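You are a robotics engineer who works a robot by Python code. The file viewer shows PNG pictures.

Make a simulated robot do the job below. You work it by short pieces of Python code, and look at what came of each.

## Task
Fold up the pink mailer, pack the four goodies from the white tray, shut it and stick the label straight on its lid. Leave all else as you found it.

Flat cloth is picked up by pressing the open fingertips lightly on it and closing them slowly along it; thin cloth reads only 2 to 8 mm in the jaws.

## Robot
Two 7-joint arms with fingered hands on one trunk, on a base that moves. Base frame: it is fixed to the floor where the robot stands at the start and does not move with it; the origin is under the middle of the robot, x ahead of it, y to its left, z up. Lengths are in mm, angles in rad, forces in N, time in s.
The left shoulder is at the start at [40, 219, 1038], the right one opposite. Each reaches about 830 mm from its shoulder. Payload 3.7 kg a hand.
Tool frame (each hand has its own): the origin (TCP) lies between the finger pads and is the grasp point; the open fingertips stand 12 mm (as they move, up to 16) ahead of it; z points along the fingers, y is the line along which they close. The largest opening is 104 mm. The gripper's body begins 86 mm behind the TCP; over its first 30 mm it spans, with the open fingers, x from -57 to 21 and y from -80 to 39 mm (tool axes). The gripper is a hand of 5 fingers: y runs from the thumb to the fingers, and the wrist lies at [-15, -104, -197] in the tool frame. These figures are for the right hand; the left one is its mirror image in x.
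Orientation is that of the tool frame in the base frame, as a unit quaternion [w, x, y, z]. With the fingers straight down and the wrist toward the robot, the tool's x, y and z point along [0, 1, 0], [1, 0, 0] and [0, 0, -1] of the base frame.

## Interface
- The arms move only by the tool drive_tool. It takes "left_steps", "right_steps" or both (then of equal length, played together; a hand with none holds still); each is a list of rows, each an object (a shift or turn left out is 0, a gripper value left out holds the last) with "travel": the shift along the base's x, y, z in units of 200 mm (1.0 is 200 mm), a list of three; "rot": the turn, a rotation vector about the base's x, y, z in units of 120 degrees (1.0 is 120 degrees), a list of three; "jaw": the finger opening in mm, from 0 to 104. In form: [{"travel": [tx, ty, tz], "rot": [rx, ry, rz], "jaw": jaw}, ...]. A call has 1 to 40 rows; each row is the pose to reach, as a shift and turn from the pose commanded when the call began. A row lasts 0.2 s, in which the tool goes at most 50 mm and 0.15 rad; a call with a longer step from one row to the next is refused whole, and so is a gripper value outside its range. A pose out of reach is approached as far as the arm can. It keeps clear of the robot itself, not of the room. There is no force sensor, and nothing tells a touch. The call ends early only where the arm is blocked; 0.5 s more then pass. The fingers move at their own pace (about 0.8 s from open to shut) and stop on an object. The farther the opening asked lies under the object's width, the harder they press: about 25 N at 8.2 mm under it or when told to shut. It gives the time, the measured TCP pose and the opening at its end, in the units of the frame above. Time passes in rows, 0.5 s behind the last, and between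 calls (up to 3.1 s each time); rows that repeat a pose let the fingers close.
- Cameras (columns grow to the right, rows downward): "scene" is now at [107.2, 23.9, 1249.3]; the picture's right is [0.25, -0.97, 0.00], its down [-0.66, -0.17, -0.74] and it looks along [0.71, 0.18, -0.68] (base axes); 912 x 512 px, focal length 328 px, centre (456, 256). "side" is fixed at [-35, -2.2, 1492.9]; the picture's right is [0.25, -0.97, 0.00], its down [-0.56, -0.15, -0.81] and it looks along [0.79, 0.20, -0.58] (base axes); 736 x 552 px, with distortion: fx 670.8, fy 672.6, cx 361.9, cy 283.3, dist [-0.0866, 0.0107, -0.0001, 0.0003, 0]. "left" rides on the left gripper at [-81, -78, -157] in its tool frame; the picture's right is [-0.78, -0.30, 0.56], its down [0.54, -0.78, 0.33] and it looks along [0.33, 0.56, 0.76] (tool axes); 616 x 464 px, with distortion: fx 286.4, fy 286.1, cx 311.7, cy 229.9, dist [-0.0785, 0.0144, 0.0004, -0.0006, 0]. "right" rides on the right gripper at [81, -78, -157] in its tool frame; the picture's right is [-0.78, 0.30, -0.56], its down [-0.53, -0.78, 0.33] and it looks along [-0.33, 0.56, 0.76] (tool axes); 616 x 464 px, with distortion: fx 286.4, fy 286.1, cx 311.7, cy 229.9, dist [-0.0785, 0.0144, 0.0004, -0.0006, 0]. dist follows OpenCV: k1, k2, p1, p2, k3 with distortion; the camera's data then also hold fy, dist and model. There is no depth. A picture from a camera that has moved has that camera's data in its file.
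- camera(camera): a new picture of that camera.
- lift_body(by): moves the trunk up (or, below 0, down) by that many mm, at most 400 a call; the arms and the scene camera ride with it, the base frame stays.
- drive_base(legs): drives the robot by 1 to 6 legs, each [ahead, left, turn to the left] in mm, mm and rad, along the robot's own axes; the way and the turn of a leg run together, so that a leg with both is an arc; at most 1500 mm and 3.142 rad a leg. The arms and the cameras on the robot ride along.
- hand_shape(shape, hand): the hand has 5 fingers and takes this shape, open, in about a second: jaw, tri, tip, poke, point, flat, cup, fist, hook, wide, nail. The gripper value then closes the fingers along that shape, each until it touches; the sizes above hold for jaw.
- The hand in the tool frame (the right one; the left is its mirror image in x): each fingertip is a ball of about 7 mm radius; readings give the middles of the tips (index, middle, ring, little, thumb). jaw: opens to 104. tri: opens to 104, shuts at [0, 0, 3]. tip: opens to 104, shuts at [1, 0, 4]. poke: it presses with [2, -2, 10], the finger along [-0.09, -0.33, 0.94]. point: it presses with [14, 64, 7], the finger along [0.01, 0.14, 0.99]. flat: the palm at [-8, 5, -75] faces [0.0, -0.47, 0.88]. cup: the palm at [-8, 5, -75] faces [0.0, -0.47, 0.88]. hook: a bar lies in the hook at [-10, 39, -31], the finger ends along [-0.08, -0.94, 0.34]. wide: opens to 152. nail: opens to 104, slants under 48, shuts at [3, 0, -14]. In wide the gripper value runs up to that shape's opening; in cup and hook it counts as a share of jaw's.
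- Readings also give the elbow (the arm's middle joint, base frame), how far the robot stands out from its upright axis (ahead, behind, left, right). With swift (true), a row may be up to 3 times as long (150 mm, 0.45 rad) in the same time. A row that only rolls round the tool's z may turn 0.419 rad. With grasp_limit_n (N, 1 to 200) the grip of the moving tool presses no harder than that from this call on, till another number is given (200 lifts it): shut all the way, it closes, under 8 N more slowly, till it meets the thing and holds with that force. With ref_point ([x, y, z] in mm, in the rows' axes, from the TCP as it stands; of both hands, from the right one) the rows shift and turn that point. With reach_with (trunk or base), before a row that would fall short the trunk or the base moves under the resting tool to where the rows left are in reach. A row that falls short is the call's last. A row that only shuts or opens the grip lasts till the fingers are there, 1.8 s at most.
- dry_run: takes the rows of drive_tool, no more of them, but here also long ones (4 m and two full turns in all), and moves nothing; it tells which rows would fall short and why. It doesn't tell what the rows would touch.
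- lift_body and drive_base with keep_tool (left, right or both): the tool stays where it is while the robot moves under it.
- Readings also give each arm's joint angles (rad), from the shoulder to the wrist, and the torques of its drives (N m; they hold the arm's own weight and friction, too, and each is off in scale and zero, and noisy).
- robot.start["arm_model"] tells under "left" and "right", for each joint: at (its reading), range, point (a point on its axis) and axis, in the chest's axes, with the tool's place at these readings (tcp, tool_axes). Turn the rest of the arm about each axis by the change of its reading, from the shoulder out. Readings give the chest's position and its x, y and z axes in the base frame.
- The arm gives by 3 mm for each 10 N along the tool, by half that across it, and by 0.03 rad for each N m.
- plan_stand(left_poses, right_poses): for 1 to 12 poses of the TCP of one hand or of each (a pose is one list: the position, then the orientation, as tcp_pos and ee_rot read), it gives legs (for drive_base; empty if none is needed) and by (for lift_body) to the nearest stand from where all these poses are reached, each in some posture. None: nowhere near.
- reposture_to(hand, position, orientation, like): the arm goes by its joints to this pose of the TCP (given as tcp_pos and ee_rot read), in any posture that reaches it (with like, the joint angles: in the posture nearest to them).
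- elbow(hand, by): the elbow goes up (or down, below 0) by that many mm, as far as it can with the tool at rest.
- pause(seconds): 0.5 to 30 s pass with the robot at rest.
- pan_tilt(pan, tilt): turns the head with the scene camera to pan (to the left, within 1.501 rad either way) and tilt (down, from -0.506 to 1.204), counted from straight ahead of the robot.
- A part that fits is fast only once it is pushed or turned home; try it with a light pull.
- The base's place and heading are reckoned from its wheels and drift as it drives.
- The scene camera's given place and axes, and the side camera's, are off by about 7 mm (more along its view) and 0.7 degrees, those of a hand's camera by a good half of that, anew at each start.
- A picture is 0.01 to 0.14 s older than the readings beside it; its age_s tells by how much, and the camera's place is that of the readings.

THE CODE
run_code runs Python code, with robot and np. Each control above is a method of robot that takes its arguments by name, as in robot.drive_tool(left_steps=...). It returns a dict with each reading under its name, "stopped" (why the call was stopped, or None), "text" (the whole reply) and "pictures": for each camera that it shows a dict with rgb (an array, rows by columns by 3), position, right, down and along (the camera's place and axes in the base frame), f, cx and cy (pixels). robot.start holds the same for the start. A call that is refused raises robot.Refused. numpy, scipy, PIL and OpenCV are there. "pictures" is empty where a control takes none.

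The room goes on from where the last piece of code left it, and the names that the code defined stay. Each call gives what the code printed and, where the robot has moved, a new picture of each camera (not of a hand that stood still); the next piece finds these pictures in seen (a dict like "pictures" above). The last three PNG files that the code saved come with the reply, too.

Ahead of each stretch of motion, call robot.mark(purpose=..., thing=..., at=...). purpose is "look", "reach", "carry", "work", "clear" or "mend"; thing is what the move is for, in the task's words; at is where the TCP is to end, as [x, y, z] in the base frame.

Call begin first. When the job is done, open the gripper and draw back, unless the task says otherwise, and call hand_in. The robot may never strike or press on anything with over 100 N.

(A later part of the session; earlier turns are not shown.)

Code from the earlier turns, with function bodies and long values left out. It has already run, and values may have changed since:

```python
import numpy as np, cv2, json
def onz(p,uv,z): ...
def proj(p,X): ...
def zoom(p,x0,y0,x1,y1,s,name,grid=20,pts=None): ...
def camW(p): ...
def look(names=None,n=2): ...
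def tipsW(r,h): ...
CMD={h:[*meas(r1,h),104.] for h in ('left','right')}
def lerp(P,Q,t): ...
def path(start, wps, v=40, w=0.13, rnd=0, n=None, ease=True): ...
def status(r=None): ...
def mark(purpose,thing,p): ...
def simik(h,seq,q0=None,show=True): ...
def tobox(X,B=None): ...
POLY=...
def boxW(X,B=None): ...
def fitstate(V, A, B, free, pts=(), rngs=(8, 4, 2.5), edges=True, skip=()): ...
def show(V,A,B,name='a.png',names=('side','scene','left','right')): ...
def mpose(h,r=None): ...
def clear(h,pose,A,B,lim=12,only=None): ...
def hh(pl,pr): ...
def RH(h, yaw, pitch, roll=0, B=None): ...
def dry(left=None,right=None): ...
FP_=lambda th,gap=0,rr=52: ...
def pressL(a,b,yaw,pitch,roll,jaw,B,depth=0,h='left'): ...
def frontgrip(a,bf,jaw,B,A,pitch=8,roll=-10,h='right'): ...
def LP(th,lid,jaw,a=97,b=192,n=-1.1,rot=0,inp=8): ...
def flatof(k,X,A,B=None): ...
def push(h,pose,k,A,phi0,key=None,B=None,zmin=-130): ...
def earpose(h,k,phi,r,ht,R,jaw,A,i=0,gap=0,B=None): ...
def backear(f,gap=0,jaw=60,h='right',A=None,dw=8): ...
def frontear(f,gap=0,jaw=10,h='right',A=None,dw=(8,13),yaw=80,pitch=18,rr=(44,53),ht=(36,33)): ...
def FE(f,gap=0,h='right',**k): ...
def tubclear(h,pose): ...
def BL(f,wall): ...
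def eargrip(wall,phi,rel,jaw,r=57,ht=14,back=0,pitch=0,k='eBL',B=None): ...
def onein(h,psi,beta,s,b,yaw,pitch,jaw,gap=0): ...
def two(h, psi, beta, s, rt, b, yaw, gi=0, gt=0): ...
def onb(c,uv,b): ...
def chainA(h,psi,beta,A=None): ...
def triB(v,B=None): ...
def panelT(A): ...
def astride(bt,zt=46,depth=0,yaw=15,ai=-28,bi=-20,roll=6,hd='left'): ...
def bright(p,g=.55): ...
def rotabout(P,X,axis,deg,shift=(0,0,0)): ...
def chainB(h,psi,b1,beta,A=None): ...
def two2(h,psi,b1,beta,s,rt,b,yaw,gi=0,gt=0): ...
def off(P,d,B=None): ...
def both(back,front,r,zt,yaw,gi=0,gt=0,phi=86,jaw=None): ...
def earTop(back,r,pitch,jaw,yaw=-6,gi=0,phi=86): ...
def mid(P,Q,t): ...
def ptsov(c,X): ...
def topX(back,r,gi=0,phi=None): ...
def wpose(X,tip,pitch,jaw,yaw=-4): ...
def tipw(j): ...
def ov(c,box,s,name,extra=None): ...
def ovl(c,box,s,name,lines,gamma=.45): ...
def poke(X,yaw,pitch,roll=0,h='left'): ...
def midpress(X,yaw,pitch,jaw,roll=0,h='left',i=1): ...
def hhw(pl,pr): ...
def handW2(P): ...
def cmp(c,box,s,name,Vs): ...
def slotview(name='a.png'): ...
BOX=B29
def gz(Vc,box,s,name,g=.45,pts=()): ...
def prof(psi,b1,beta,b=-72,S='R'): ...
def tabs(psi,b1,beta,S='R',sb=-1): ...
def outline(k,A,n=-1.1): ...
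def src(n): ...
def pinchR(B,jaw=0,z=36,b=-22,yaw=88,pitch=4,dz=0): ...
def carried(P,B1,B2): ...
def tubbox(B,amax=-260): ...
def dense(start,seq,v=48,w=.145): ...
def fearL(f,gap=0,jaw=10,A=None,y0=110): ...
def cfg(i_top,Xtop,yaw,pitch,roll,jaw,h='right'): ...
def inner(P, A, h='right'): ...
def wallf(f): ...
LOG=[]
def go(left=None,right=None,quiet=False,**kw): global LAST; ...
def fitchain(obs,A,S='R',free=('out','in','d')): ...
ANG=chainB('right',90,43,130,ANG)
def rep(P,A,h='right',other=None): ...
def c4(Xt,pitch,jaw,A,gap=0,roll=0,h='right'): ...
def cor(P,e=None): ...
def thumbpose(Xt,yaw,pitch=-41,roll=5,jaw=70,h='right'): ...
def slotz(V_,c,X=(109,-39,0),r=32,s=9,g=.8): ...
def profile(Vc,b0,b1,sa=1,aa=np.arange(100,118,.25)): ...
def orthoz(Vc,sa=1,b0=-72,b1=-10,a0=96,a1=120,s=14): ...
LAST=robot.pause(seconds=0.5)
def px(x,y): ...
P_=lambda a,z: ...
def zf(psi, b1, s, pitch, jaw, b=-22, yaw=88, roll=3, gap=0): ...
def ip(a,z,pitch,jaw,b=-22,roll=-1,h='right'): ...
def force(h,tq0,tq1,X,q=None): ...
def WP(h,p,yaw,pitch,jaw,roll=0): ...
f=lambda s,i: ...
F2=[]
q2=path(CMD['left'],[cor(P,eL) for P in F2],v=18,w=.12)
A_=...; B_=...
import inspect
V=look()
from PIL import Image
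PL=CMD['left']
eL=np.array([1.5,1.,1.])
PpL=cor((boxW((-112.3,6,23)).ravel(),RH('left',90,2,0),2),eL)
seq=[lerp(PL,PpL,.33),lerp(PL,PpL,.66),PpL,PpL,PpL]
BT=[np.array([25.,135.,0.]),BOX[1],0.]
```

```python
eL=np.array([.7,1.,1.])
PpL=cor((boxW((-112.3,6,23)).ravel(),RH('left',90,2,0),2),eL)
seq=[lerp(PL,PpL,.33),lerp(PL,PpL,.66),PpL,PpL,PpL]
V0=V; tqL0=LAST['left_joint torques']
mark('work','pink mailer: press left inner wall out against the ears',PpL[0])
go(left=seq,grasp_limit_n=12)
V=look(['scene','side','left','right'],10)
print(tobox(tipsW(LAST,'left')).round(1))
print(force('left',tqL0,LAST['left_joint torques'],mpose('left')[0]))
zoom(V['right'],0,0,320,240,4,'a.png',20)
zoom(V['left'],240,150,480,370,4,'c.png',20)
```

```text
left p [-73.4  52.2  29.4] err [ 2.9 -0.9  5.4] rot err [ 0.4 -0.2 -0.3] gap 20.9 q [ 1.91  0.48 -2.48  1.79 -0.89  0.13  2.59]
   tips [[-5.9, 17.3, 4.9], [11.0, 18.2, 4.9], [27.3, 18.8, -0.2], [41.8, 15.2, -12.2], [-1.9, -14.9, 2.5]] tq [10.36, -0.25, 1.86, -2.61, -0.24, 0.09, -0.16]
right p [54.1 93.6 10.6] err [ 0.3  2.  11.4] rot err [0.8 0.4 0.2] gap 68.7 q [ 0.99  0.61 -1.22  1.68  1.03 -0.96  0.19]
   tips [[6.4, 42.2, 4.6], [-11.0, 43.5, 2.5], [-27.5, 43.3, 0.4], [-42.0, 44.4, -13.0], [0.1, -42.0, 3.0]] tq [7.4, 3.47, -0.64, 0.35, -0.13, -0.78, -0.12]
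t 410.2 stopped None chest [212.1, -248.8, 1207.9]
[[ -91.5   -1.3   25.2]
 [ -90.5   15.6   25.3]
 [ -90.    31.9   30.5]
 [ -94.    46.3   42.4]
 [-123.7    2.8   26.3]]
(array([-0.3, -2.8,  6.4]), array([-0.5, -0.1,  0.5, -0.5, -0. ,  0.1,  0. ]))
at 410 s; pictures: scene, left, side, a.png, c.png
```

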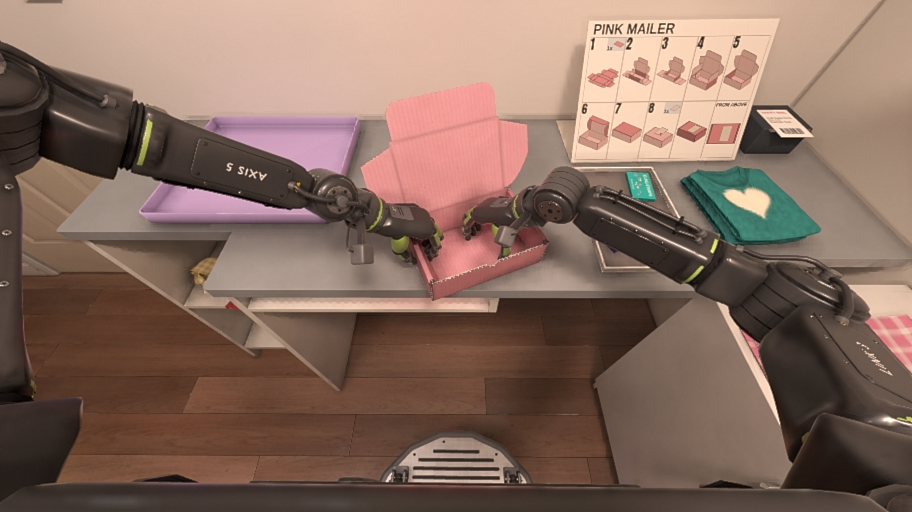

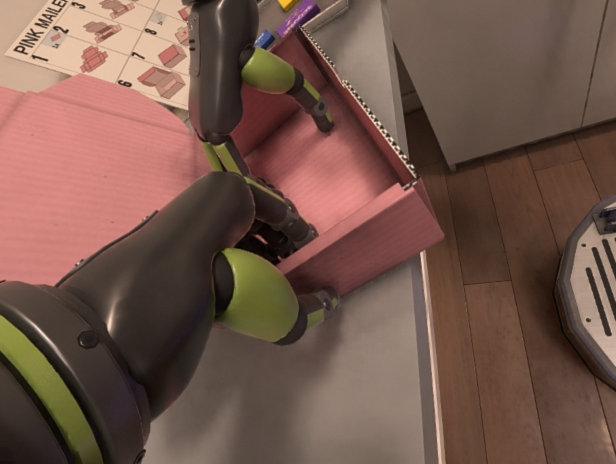

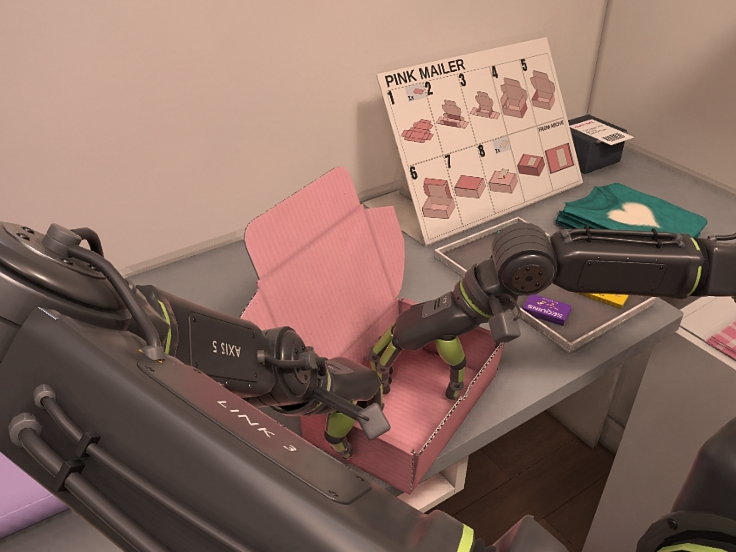

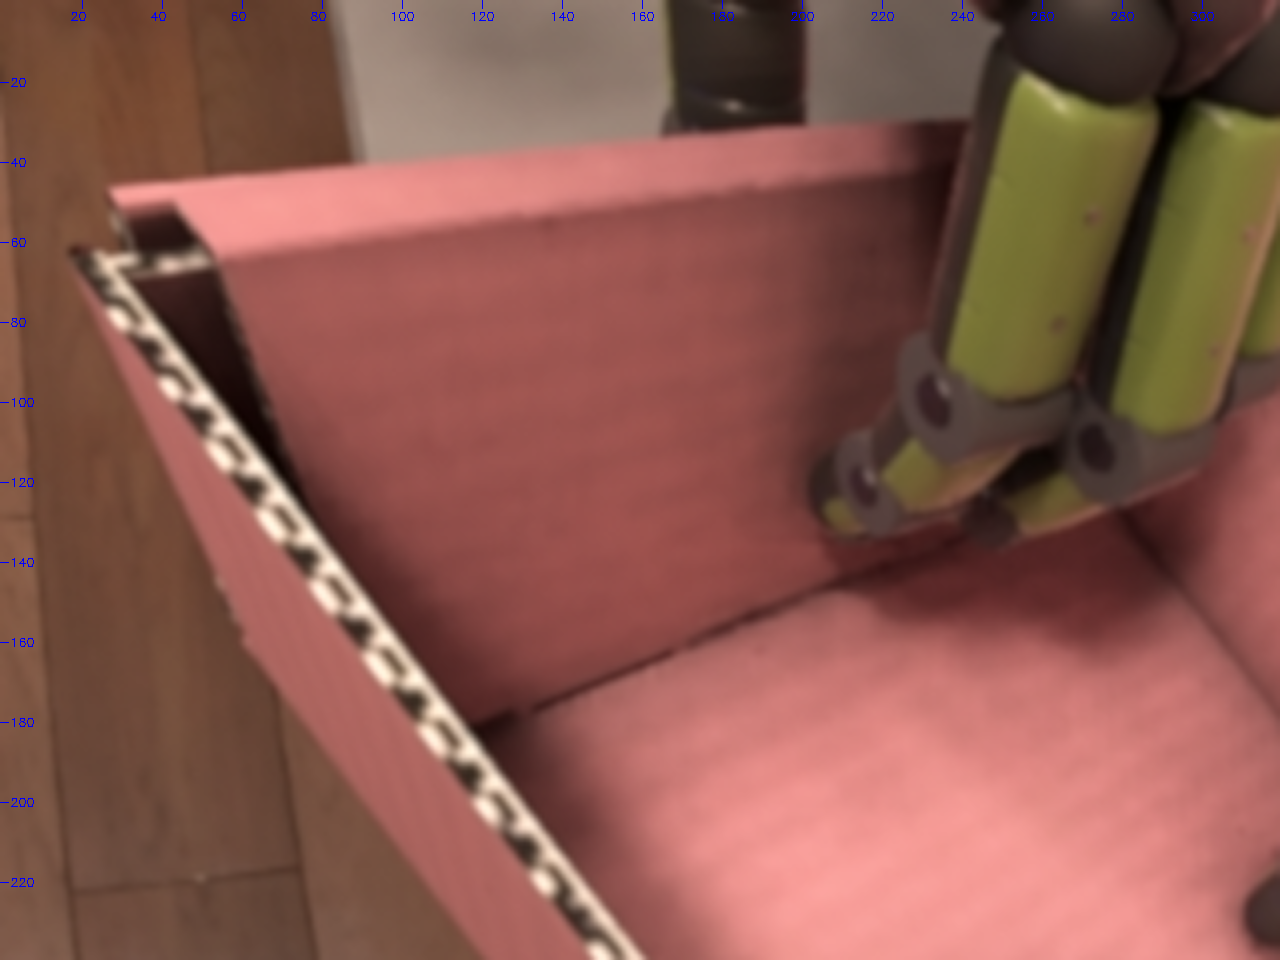

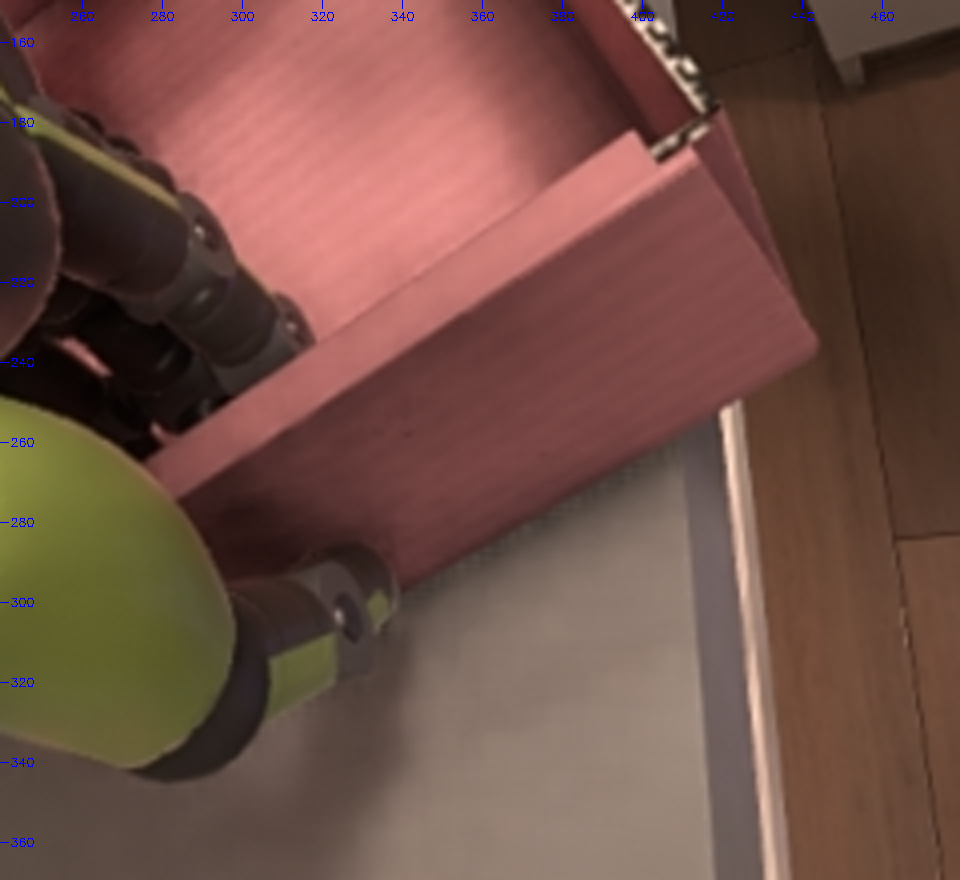

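```python
PL=CMD['left']
P2=off(PL,(0,0,5))
mark('work','pink mailer: press left inner wall out against the ears',P2[0])
go(left=[lerp(PL,P2,.6),P2,P2,P2],grasp_limit_n=18)
V1=V; V=look(['scene','side','left','right'],10)
print(tobox(tipsW(LAST,'left')).round(1))
print(force('left',tqL0,LAST['left_joint torques'],mpose('left')[0]))
zoom(V['right'],0,0,320,240,4,'a.png',20)
zoom(V['left'],240,150,480,370,4,'c.png',20)
```

```text
left p [-76.7  52.7  29. ] err [-0.4 -0.4  0. ] rot err [ 0.1  0.1 -0.2] gap 18.7 q [ 1.91  0.48 -2.49  1.79 -0.89  0.13  2.59]
   tips [[-7.2, 14.7, 3.4], [11.0, 15.7, 3.2], [27.0, 15.7, 0.4], [42.1, 13.9, -12.3], [-0.7, -11.2, 1.6]] tq [14.85, -0.98, 4.61, -2.66, -0.05, -1.11, -0.03]
right p [53.8 93.9 10.5] err [ 0.   2.3 11.3] rot err [0.8 0.4 0.2] gap 68.8 q [ 0.99  0.61 -1.22  1.68  1.03 -0.96  0.2 ]
   tips [[6.4, 42.2, 4.6], [-10.8, 42.1, 3.0], [-27.5, 43.3, 0.4], [-42.0, 44.4, -13.0], [0.3, -43.6, 2.8]] tq [7.45, 3.91, -0.56, 0.42, -0.14, -0.66, -0.06]
t 411.1 stopped None chest [212.9, -249.1, 1206.9]
[[ -97.    -0.8   26.1]
 [ -95.9   17.4   26.4]
 [ -96.    33.4   29.2]
 [ -98.2   48.4   41.9]
 [-122.9    5.8   27. ]]
(array([-2.7, -2.6, -1.5]), array([ 0.4, -0.6, -0.2, -0. , -0. , -0. ,  0. ]))
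at 412 s; pictures: scene, left, side, a.png, c.png
```

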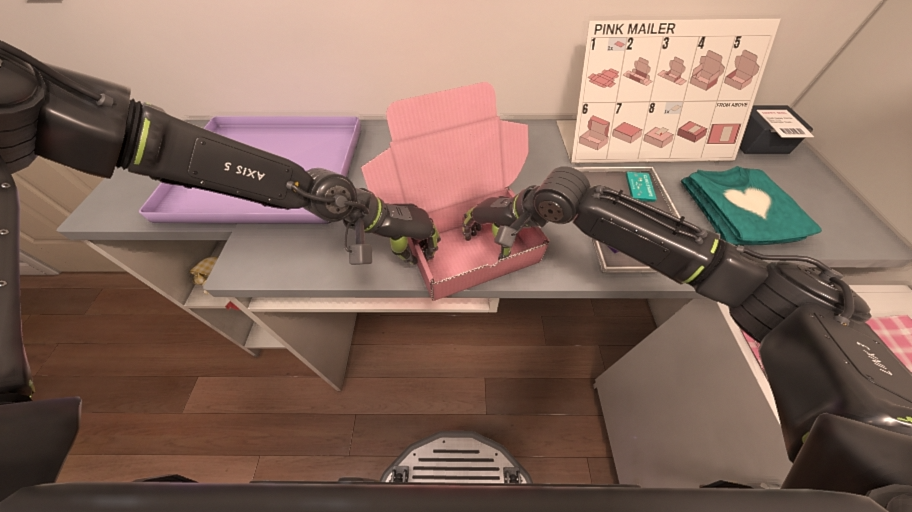

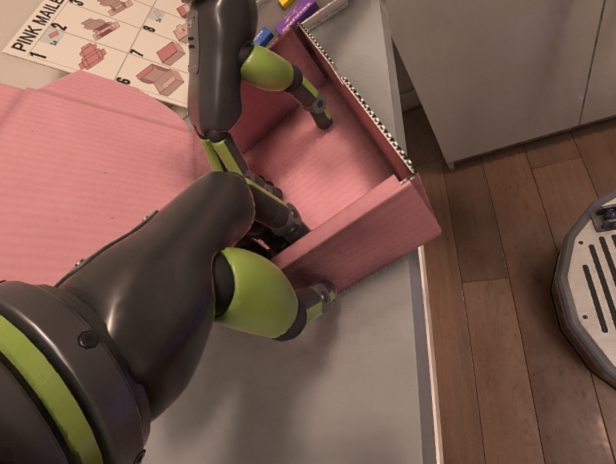

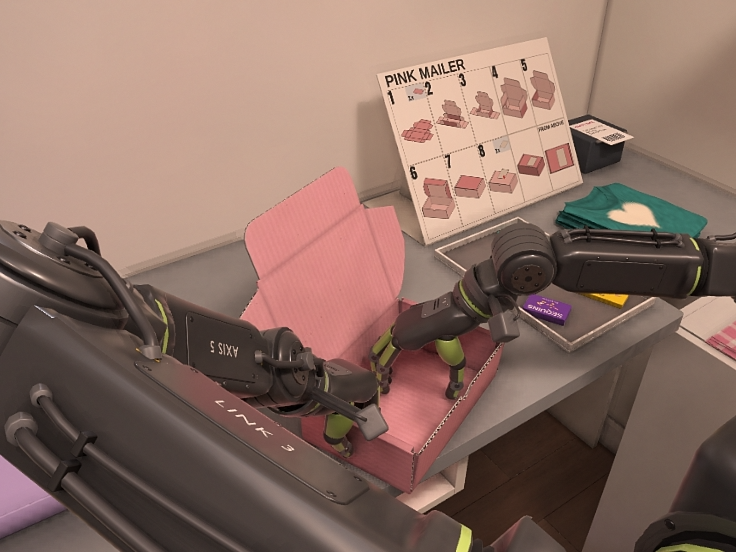

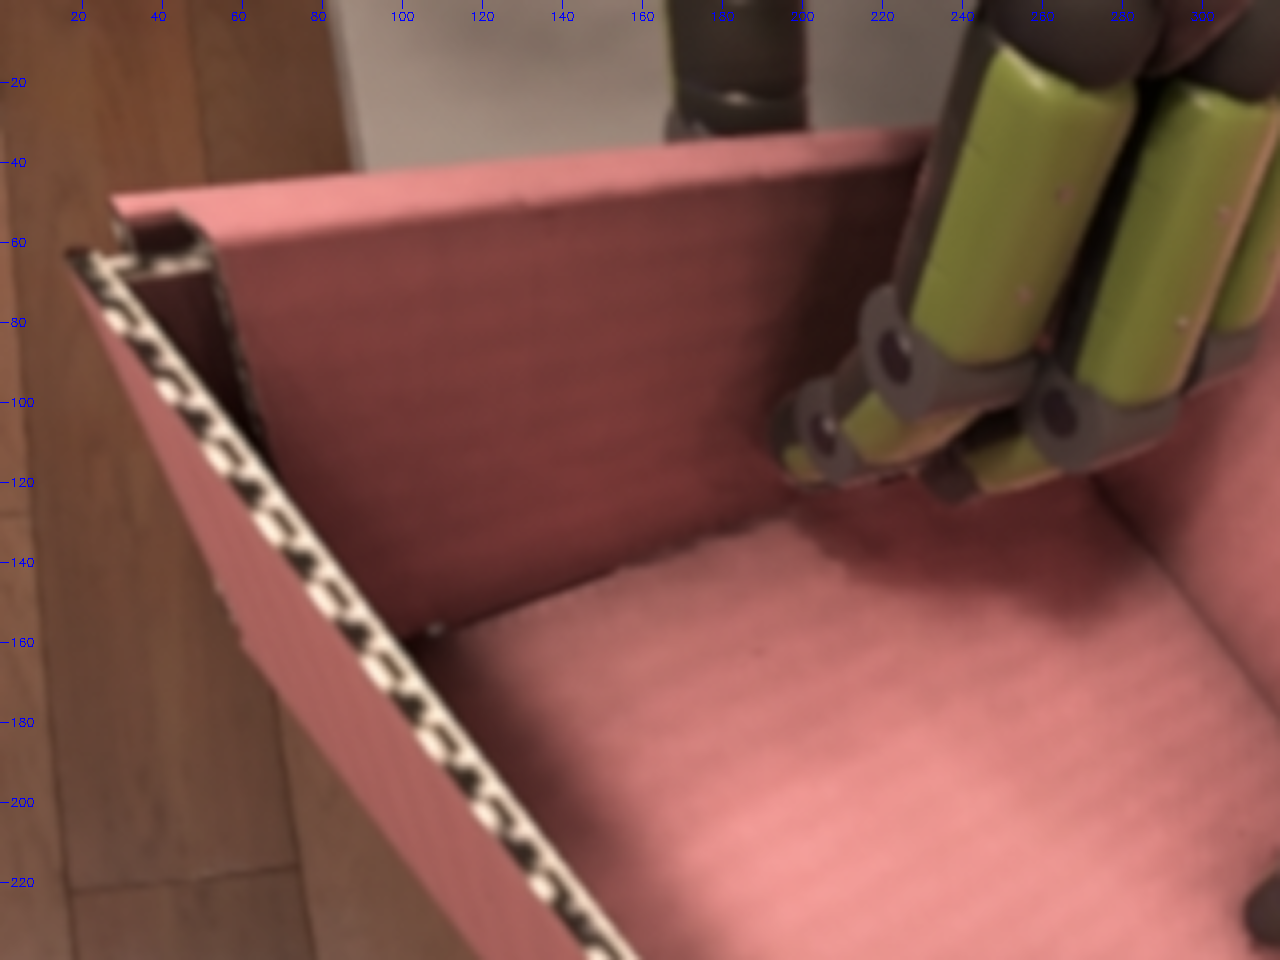

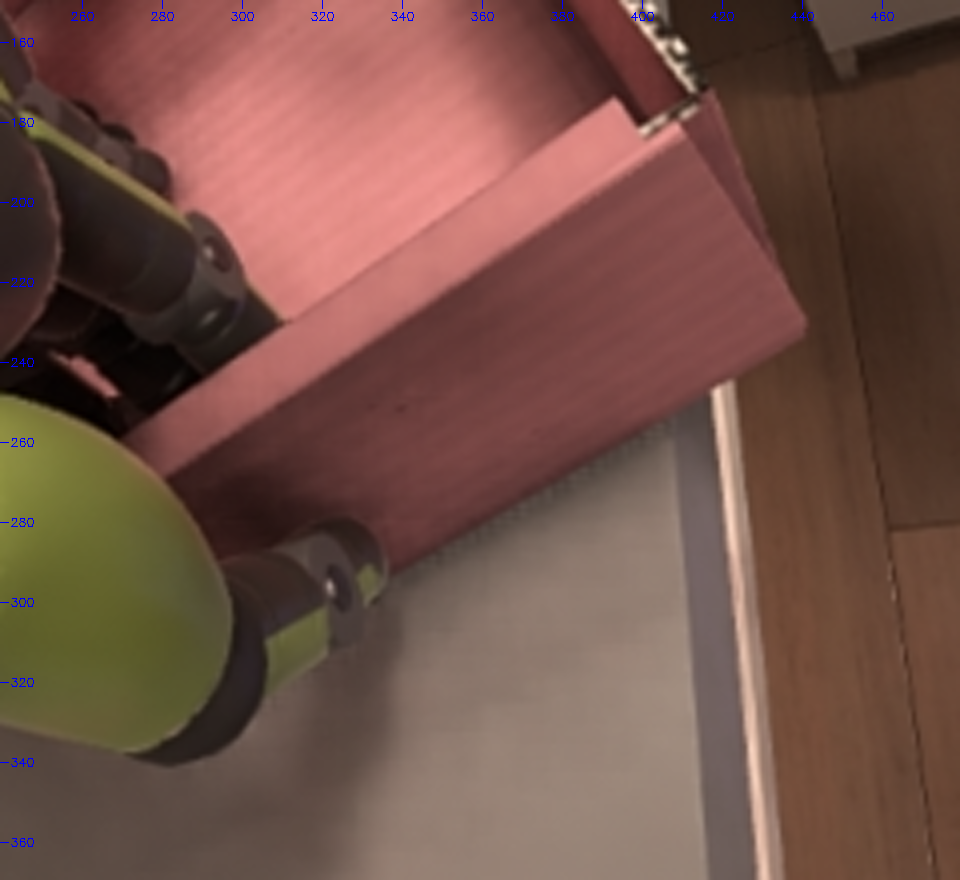

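```python
for nm,v,pts in (('before',V1,[(120,181),(210,146)]),('now',V,[(107,157),(155,142),(195,128)])):
    print(nm,[tobox(onz(v['right'],uv,0.5)).round(1) for uv in pts])
print('inner',triB([('right',(53,61)),('left',(393,174))]),'outer',triB([('right',(28,48)),('left',(409.5,180))]),'spine outer',triB([('right',(44,52)),('left',(400,183))]),'front corner',triB([('right',(17,62)),('left',(417,172))]))
print('foot outer',tobox(onz(V['left'],(441,230),-1)).round(1),tobox(onz(V['left'],(338,294),-1)).round(1))
print(proj(V['right'],boxW(np.array([(-108.4,b,0) for b in (-54,-24,0,24,54)]))).round(1))
print(proj(V['right'],tipsW(LAST,'left')).round(1))
for l in LOG[-60:]:
    import re
    m=re.search(r'right_finger_gap: ([\d.]+)',l); t=re.search(r'\bt: ([\d.]+)',l)
    if m and t: print(t.group(1),m.group(1),end=' | ')
Image.fromarray(gz(V['right'],(90,100,290,180),6,None,g=.6)).save('a.png')
```

```text
before [array([[-91.6, -58.7,   0.5]]), array([[-91.1,   4.7,   0.5]])]
now [array([[-106.1,  -55.2,    0.5]]), array([[-105.1,  -25.4,    0.5]]), array([[-105.5,    5.4,    0.5]])]
inner (array([-108.2,  -72. ,   69.5]), array([0.2, 0.2])) outer (array([-115.9,  -76.3,   68.7]), array([1.2, 0.8])) spine outer (array([-113.9,  -72.3,   68.2]), array([0.5, 0.3])) front corner (array([-112.9,  -81.4,   66.4]), array([0.8, 0.5]))
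foot outer [[-114.2  -76.3   -1. ]] [[-116.8    8.8   -1. ]]
[[106.9 153.7]
 [153.9 137.8]
 [185.8 127.4]
 [213.5 118.6]
 [243.2 109.4]]
[[203.9 115.3]
 [227.6 109.5]
 [246.9 101.4]
 [267.6  81.7]
 [188.3  80.4]]
298.9 88.0 | 315.2 87.2 | 317.3 87.3 | 320.1 87.3 | 323.1 21.8 | 326.3 72.2 | 327.1 72.2 | 328.4 72.2 | 330.2 64.8 | 331.6 66.5 | 332.3 68.1 | 334.1 71.6 | 336.7 74.0 | 337.6 71.6 | 338.7 60.3 | 340.9 72.7 | 342.3 72.6 | 343.4 72.3 | 344.9 66.6 | 346.9 73.9 | 348.8 73.8 | 349.7 80.3 | 351.5 79.8 | 355.9 4.7 | 359.6 5.6 | 362.8 22.0 | 364.2 7.2 | 365.9 26.0 | 366.9 23.4 | 370.2 32.1 | 372.9 12.9 | 376.0 12.0 | 377.2 12.0 | 378.1 9.2 | 379.1 11.1 | 381.1 24.5 | 383.2 24.5 | 384.9 24.5 | 390.5 34.5 | 393.4 0.0 | 395.0 0.0 | 396.0 0.0 | 397.2 0.0 | 398.5 25.6 | 401.9 70.5 | 404.6 68.8 | 408.1 68.8 | 410.2 68.7 | 411.1 68.8 |
at 412 s; pictures: a.png
```

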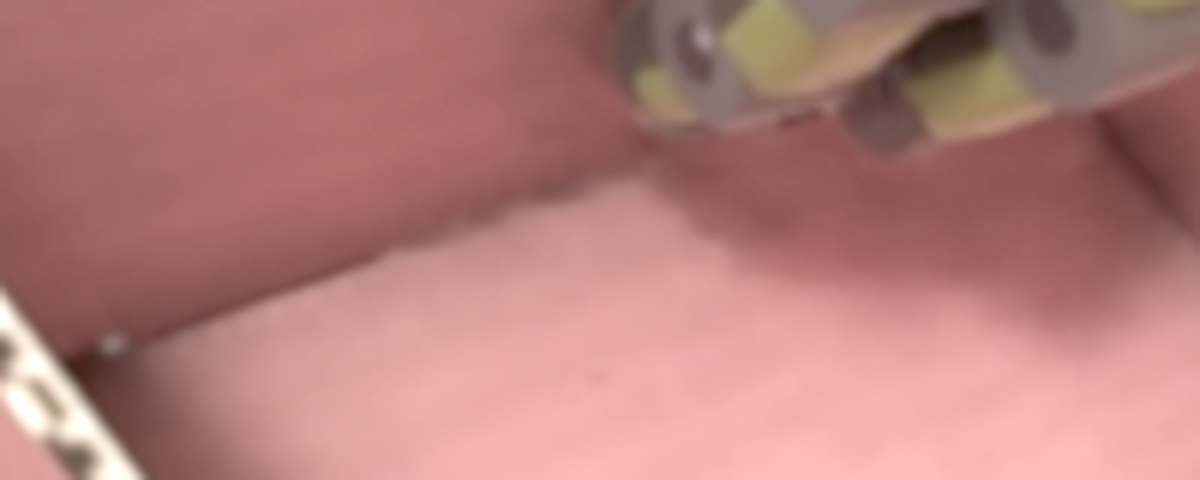

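```python
LAST=robot.pause(0.5); status(LAST)
print(tobox(tipsW(LAST,'left')).round(1))
V2L=look(['scene','side','left','right'],16)
Image.fromarray(np.hstack([gz(v['right'],(15,35,75,95),10,None,g=.7) for v in (V1,V2L)])).save('a.png')
Image.fromarray(gz(V2L['right'],(90,95,290,175),7,None,g=.6)).save('b.png')
Image.fromarray(np.hstack([gz(v['left'],(375,160,435,210),10,None,g=.7) for v in (V1,V2L)])).save('c.png')
```

```text
Traceback (most recent call last):
  File "code302", line 1, in <module>
    LAST=robot.pause(0.5); status(LAST)
TypeError: Robot.__getattr__.<locals>.call() takes 0 positional arguments but 1 was given
at 412 s; pictures: none, as the robot has not moved
```

```python
LAST=robot.pause(seconds=0.5); status(LAST)
print(tobox(tipsW(LAST,'left')).round(1))
V2L=look(['scene','side','left','right'],16)
Image.fromarray(np.hstack([gz(v['right'],(15,35,75,95),10,None,g=.7) for v in (V1,V2L)])).save('a.png')
Image.fromarray(gz(V2L['right'],(90,95,290,175),7,None,g=.6)).save('b.png')
Image.fromarray(np.hstack([gz(v['left'],(375,160,435,210),10,None,g=.7) for v in (V1,V2L)])).save('c.png')
```

```text
left p [-78.   51.3  29.3] err [-1.6 -1.8  0.3] rot err [ 0.1  0.1 -0.2] gap 11.6 q [ 1.91  0.48 -2.49  1.79 -0.89  0.13  2.59]
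   tips [[-6.1, 10.2, 3.4], [9.6, 11.5, 2.3], [26.9, 12.0, -0.6], [42.1, 10.8, -11.7], [-0.8, -8.4, 1.0]] tq [14.48, -0.32, 6.12, -3.47, 0.05, -1.63, -0.09]
right p [53.6 93.9 10.5] err [-0.1  2.3 11.3] rot err [0.8 0.4 0. ] gap 68.8 q [ 0.99  0.61 -1.22  1.68  1.03 -0.96  0.2 ]
   tips [[6.4, 42.2, 4.6], [-10.8, 42.1, 3.0], [-27.5, 43.3, 0.4], [-42.0, 44.4, -13.0], [0.3, -43.6, 2.8]] tq [7.31, 2.82, -0.72, 0.32, 0.07, -0.72, -0.08]
t 412.9 stopped None chest [210.7, -248.5, 1206.7]
[[-103.2   -0.5   26.2]
 [-101.9   15.2   27.4]
 [-101.4   32.5   30.4]
 [-103.    47.6   41.5]
 [-121.9    4.8   28. ]]
at 413 s; pictures: scene, side, a.png, b.png, c.png
```

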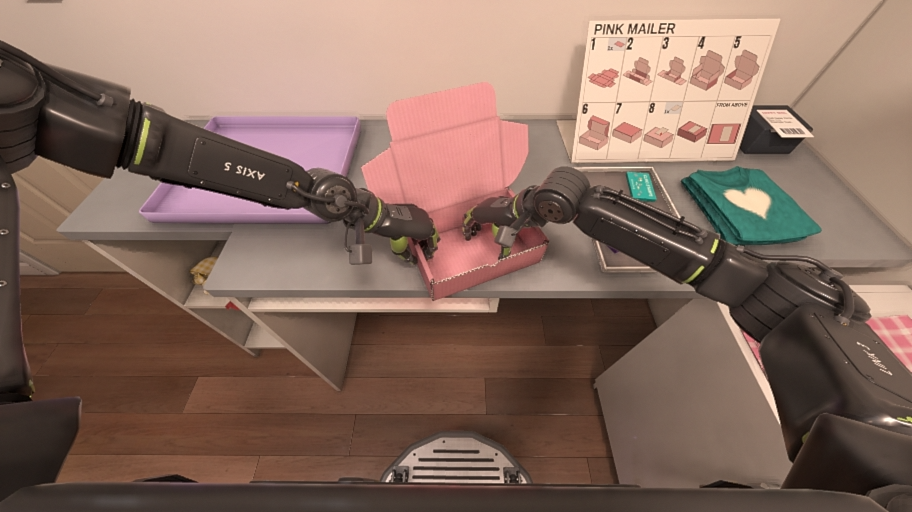

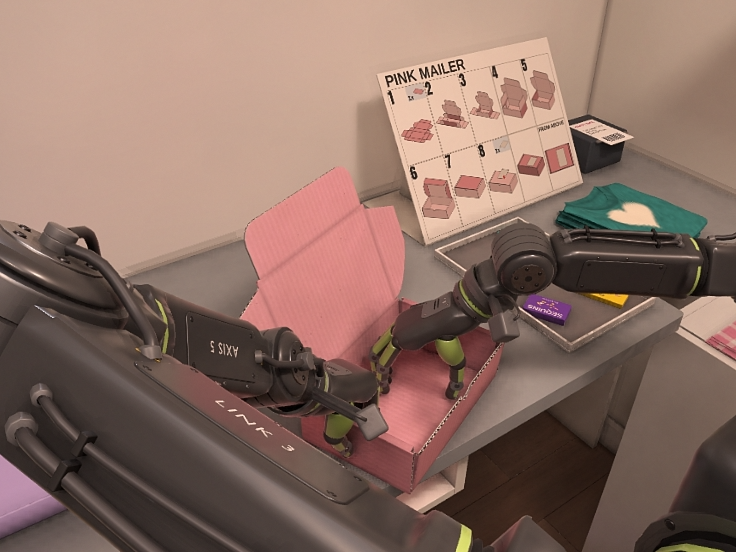

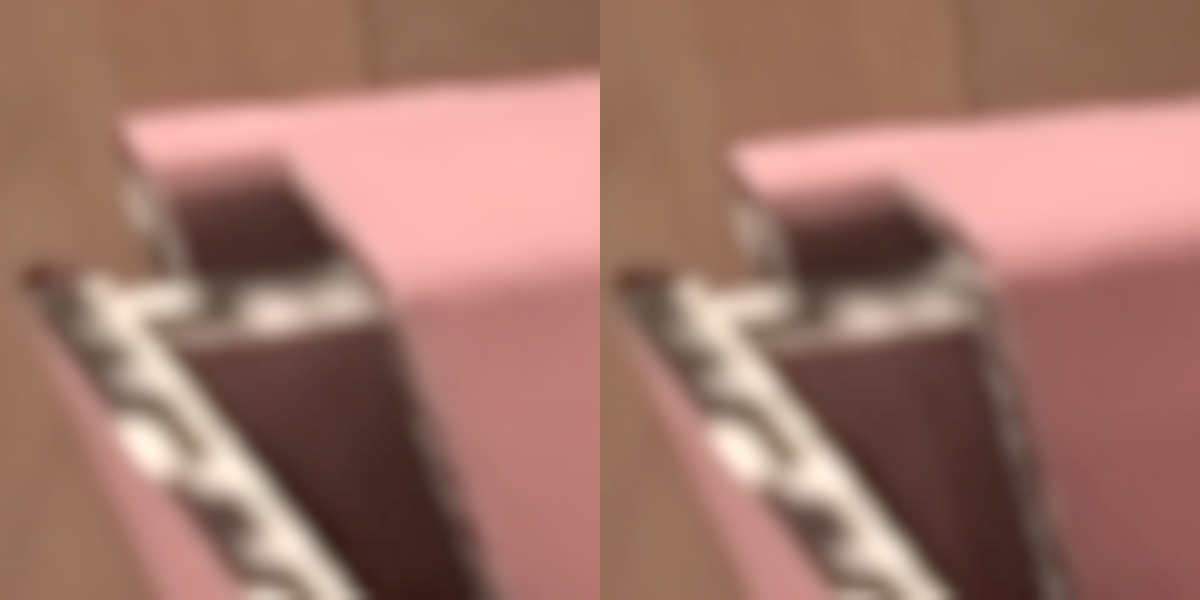

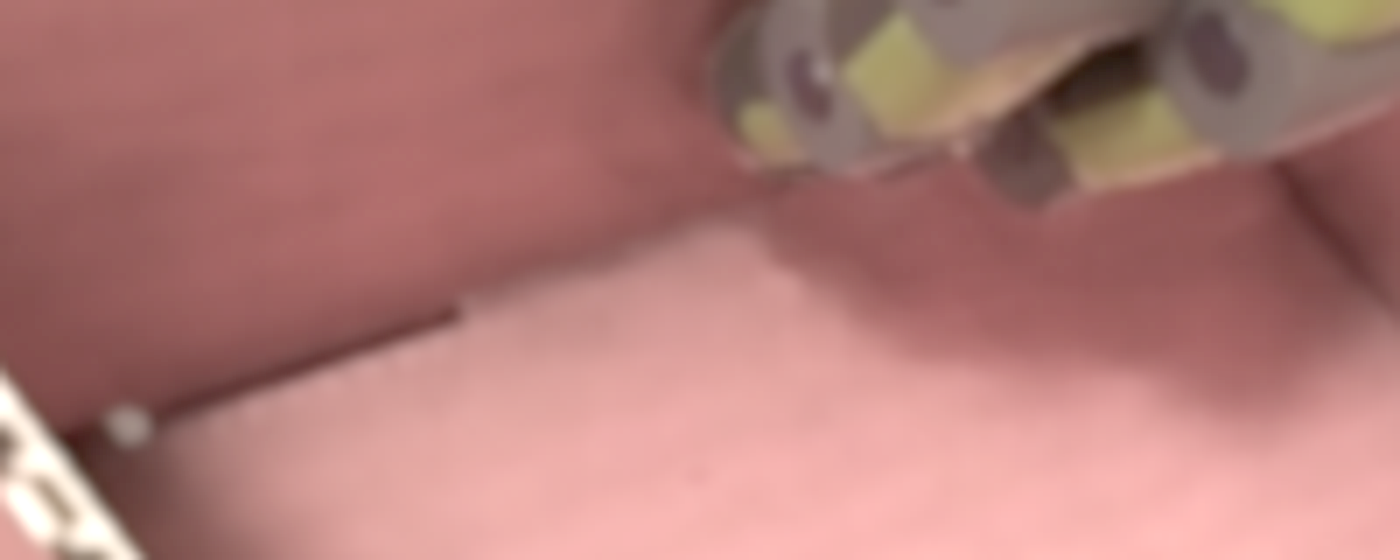

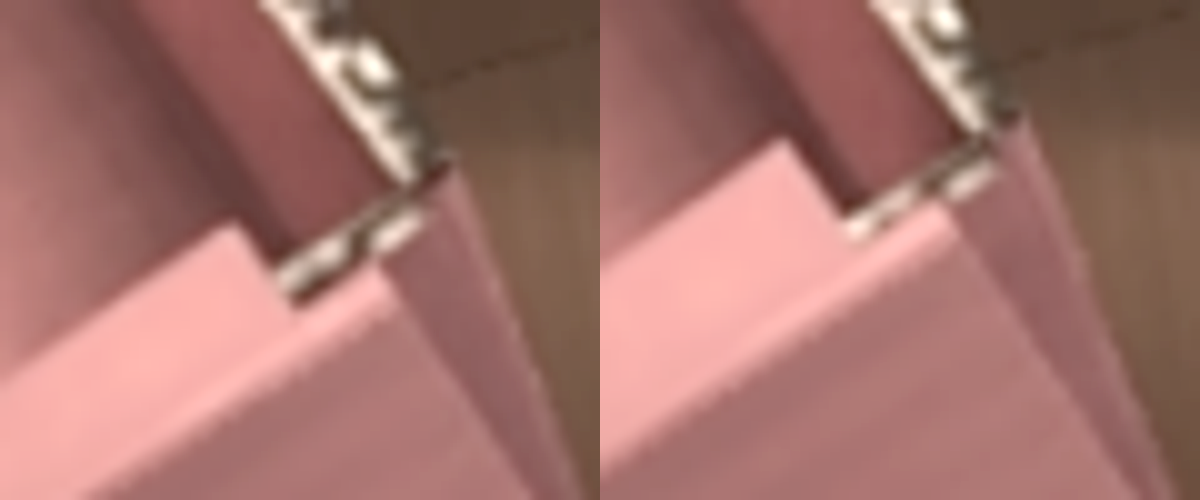

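```python
V=V2L
ANG.update(chainB('left',90,90,180,ANG)); ANG.update(eFL=90,eBL=90)
PL=CMD['left']; PR=CMD['right']
BT=[BOX[0]+np.array([-2.,44.,0.]),BOX[1],0.]
eRr=np.array([-2.,-1.,-1.5])
Th=cor(midpress((-109.5,-56,85),10,14,50,h='right'),eRr); T2=off(Th,(4,-2,22))
U1=off(PR,(0,0,22)); U2=(boxW((20,-14,85)).ravel(),lerp(PR,Th,.2)[1],68); U3=(boxW((-25,-60,122)).ravel(),lerp(PR,Th,.6)[1],58)
sR0=path(PR,[(*U1,14),(*U2,35),(*U3,42),(*T2,35),(*Th,14)],rnd=1); n=len(sR0); print(n)
ss=np.clip((np.arange(n)-1)/6,0,1); ss=ss*ss*(3-2*ss)*.5+ss*.5
Bs=[[BOX[0]+(BT[0]-BOX[0])*s,BOX[1],0.] for s in ss]
sR=[carried(P,BOX,B) for P,B in zip(sR0,Bs)]; sL=[carried(PL,BOX,B) for B in Bs]
MLm=(PL[0],PL[1],8)
print([round(hh(MLm,p)) for p in sR0]); print([clear('right',p,ANG,BOX,8) for p in sR0])
print([tobox(p[0]).round(0).tolist() for p in sR0]); print(ss.round(2))
dry(left=sL,right=sR); o=simik('right',sR); print(tubclear('left',sL[-1]))
```

```text
11
[52, 50, 52, 51, 39, 24, 17, 18, 21, 21, 20]
[{'base': (-6.0, (-11, 43, 4))}, {}, {}, {}, {}, {}, {}, {}, {}, {}, {'outL': (7.9, (-11, 31, 4)), 'spL': (7.8, (-11, 31, 4)), 'inL': (7.7, (-11, 31, 4))}]
[[24.0, -8.0, 6.0], [23.0, -9.0, 26.0], [21.0, -12.0, 61.0], [8.0, -26.0, 95.0], [-17.0, -51.0, 113.0], [-47.0, -68.0, 117.0], [-79.0, -79.0, 110.0], [-99.0, -86.0, 103.0], [-111.0, -90.0, 98.0], [-116.0, -90.0, 86.0], [-117.0, -90.0, 80.0]]
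[0.   0.   0.12 0.3  0.5  0.7  0.88 1.   1.   1.   1.  ]
11 rows: every row is in reach
right max err 0.0 0.000 min margin 0.33 at row 8 [ 1.    0.46 -1.29  2.18  0.41 -1.35  0.98] end [ 0.96  0.45 -1.32  2.16  0.35 -1.33  1.  ]
153
at 413 s; pictures: scene, side
```

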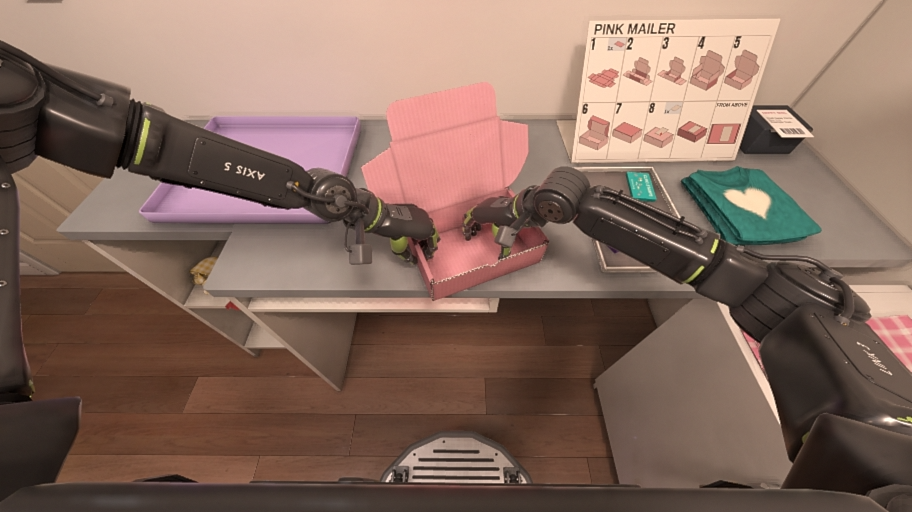

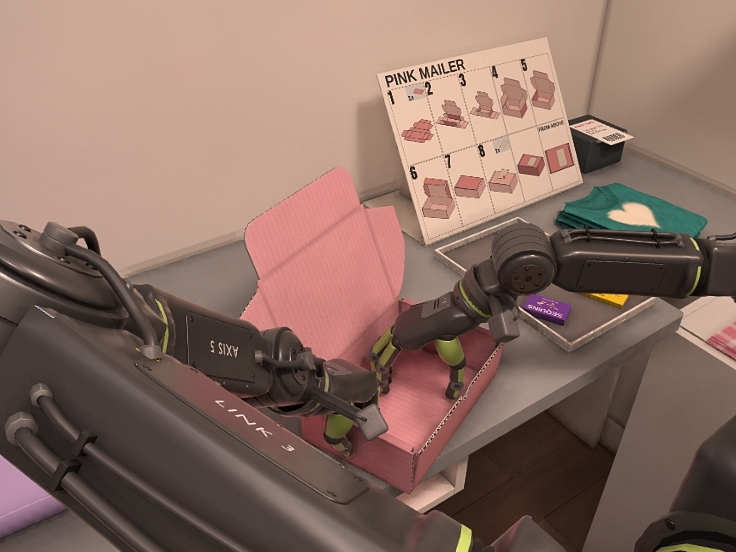

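```python
mark('reach','pink mailer: top of the left wall (box slid fully onto the desk)',sR[-1][0])
go(left=sL,right=sR)
V=look(['scene','side','left','right'],12)
A_,B_=fitstate(V,ANG,BT,['front','back','lid','x','y','yaw'],skip=('eFR','eBR','eBL','spR','inR','outR','eFL','inL','outL','spL'),rngs=(8,4,2.5))
print(tobox(tipsW(LAST,'right'),B_).round(1)); print(tobox(tipsW(LAST,'left'),B_).round(1))
print(tobox(tipsW(LAST,'left'),BT).round(1))
zoom(V['left'],300,110,460,260,6,'a.png',10)
zoom(V['right'],230,170,390,320,6,'c.png',10)
```

```text
left p [-78.3  96.3  29.6] err [ 0.  -0.8  0.6] rot err [ 0.1  0.1 -0. ] gap 8.3 q [ 1.79  0.52 -2.32  1.6  -0.85  0.31  2.47]
   tips [[-6.1, 10.2, 3.4], [10.8, 11.1, 2.4], [26.9, 12.0, -0.6], [42.1, 10.8, -11.7], [-0.8, -8.9, 2.2]] tq [13.85, -1.07, 4.33, -2.5, -0.06, -0.75, 0.0]
right p [-45.8   5.6  83.1] err [ 0.5 -0.6  3.5] rot err [-0.1  0.3 -0. ] gap 49.9 q [ 0.92  0.44 -1.27  2.18  0.33 -1.35  0.96]
   tips [[6.1, 31.9, 4.5], [-10.1, 31.8, 4.1], [-27.6, 33.6, 0.0], [-41.7, 34.7, -12.4], [-0.4, -33.9, 2.8]] tq [13.52, -0.26, 2.73, 2.74, -1.22, 0.91, 0.01]
t 415.5 stopped None chest [211.5, -247.0, 1208.6]
fit {'front': 79.0, 'back': 90.8, 'lid': -22.1, 'x': 24.0, 'y': 142.0, 'yaw': 22.4} {'dustR': 89, 'tuck': 134, 'dustL': 37, 'front': 22} pts 
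[[-128.3  -69.1   86.5]
 [-112.3  -66.4   86.8]
 [ -95.2  -62.5   91.1]
 [ -81.   -61.9  103.3]
 [-110.4 -131.2   72.2]]
[[-101.7   -9.3   26.5]
 [-100.9    7.6   27.6]
 [-100.2   23.7   30.7]
 [-101.9   38.9   41.8]
 [-120.8   -4.1   27.1]]
[[-101.2   -0.2   26.5]
 [-100.4   16.7   27.6]
 [ -99.6   32.8   30.7]
 [-101.1   48.    41.8]
 [-120.4    5.1   27.1]]
at 415 s; pictures: scene, right, left, side, a.png, c.png
```

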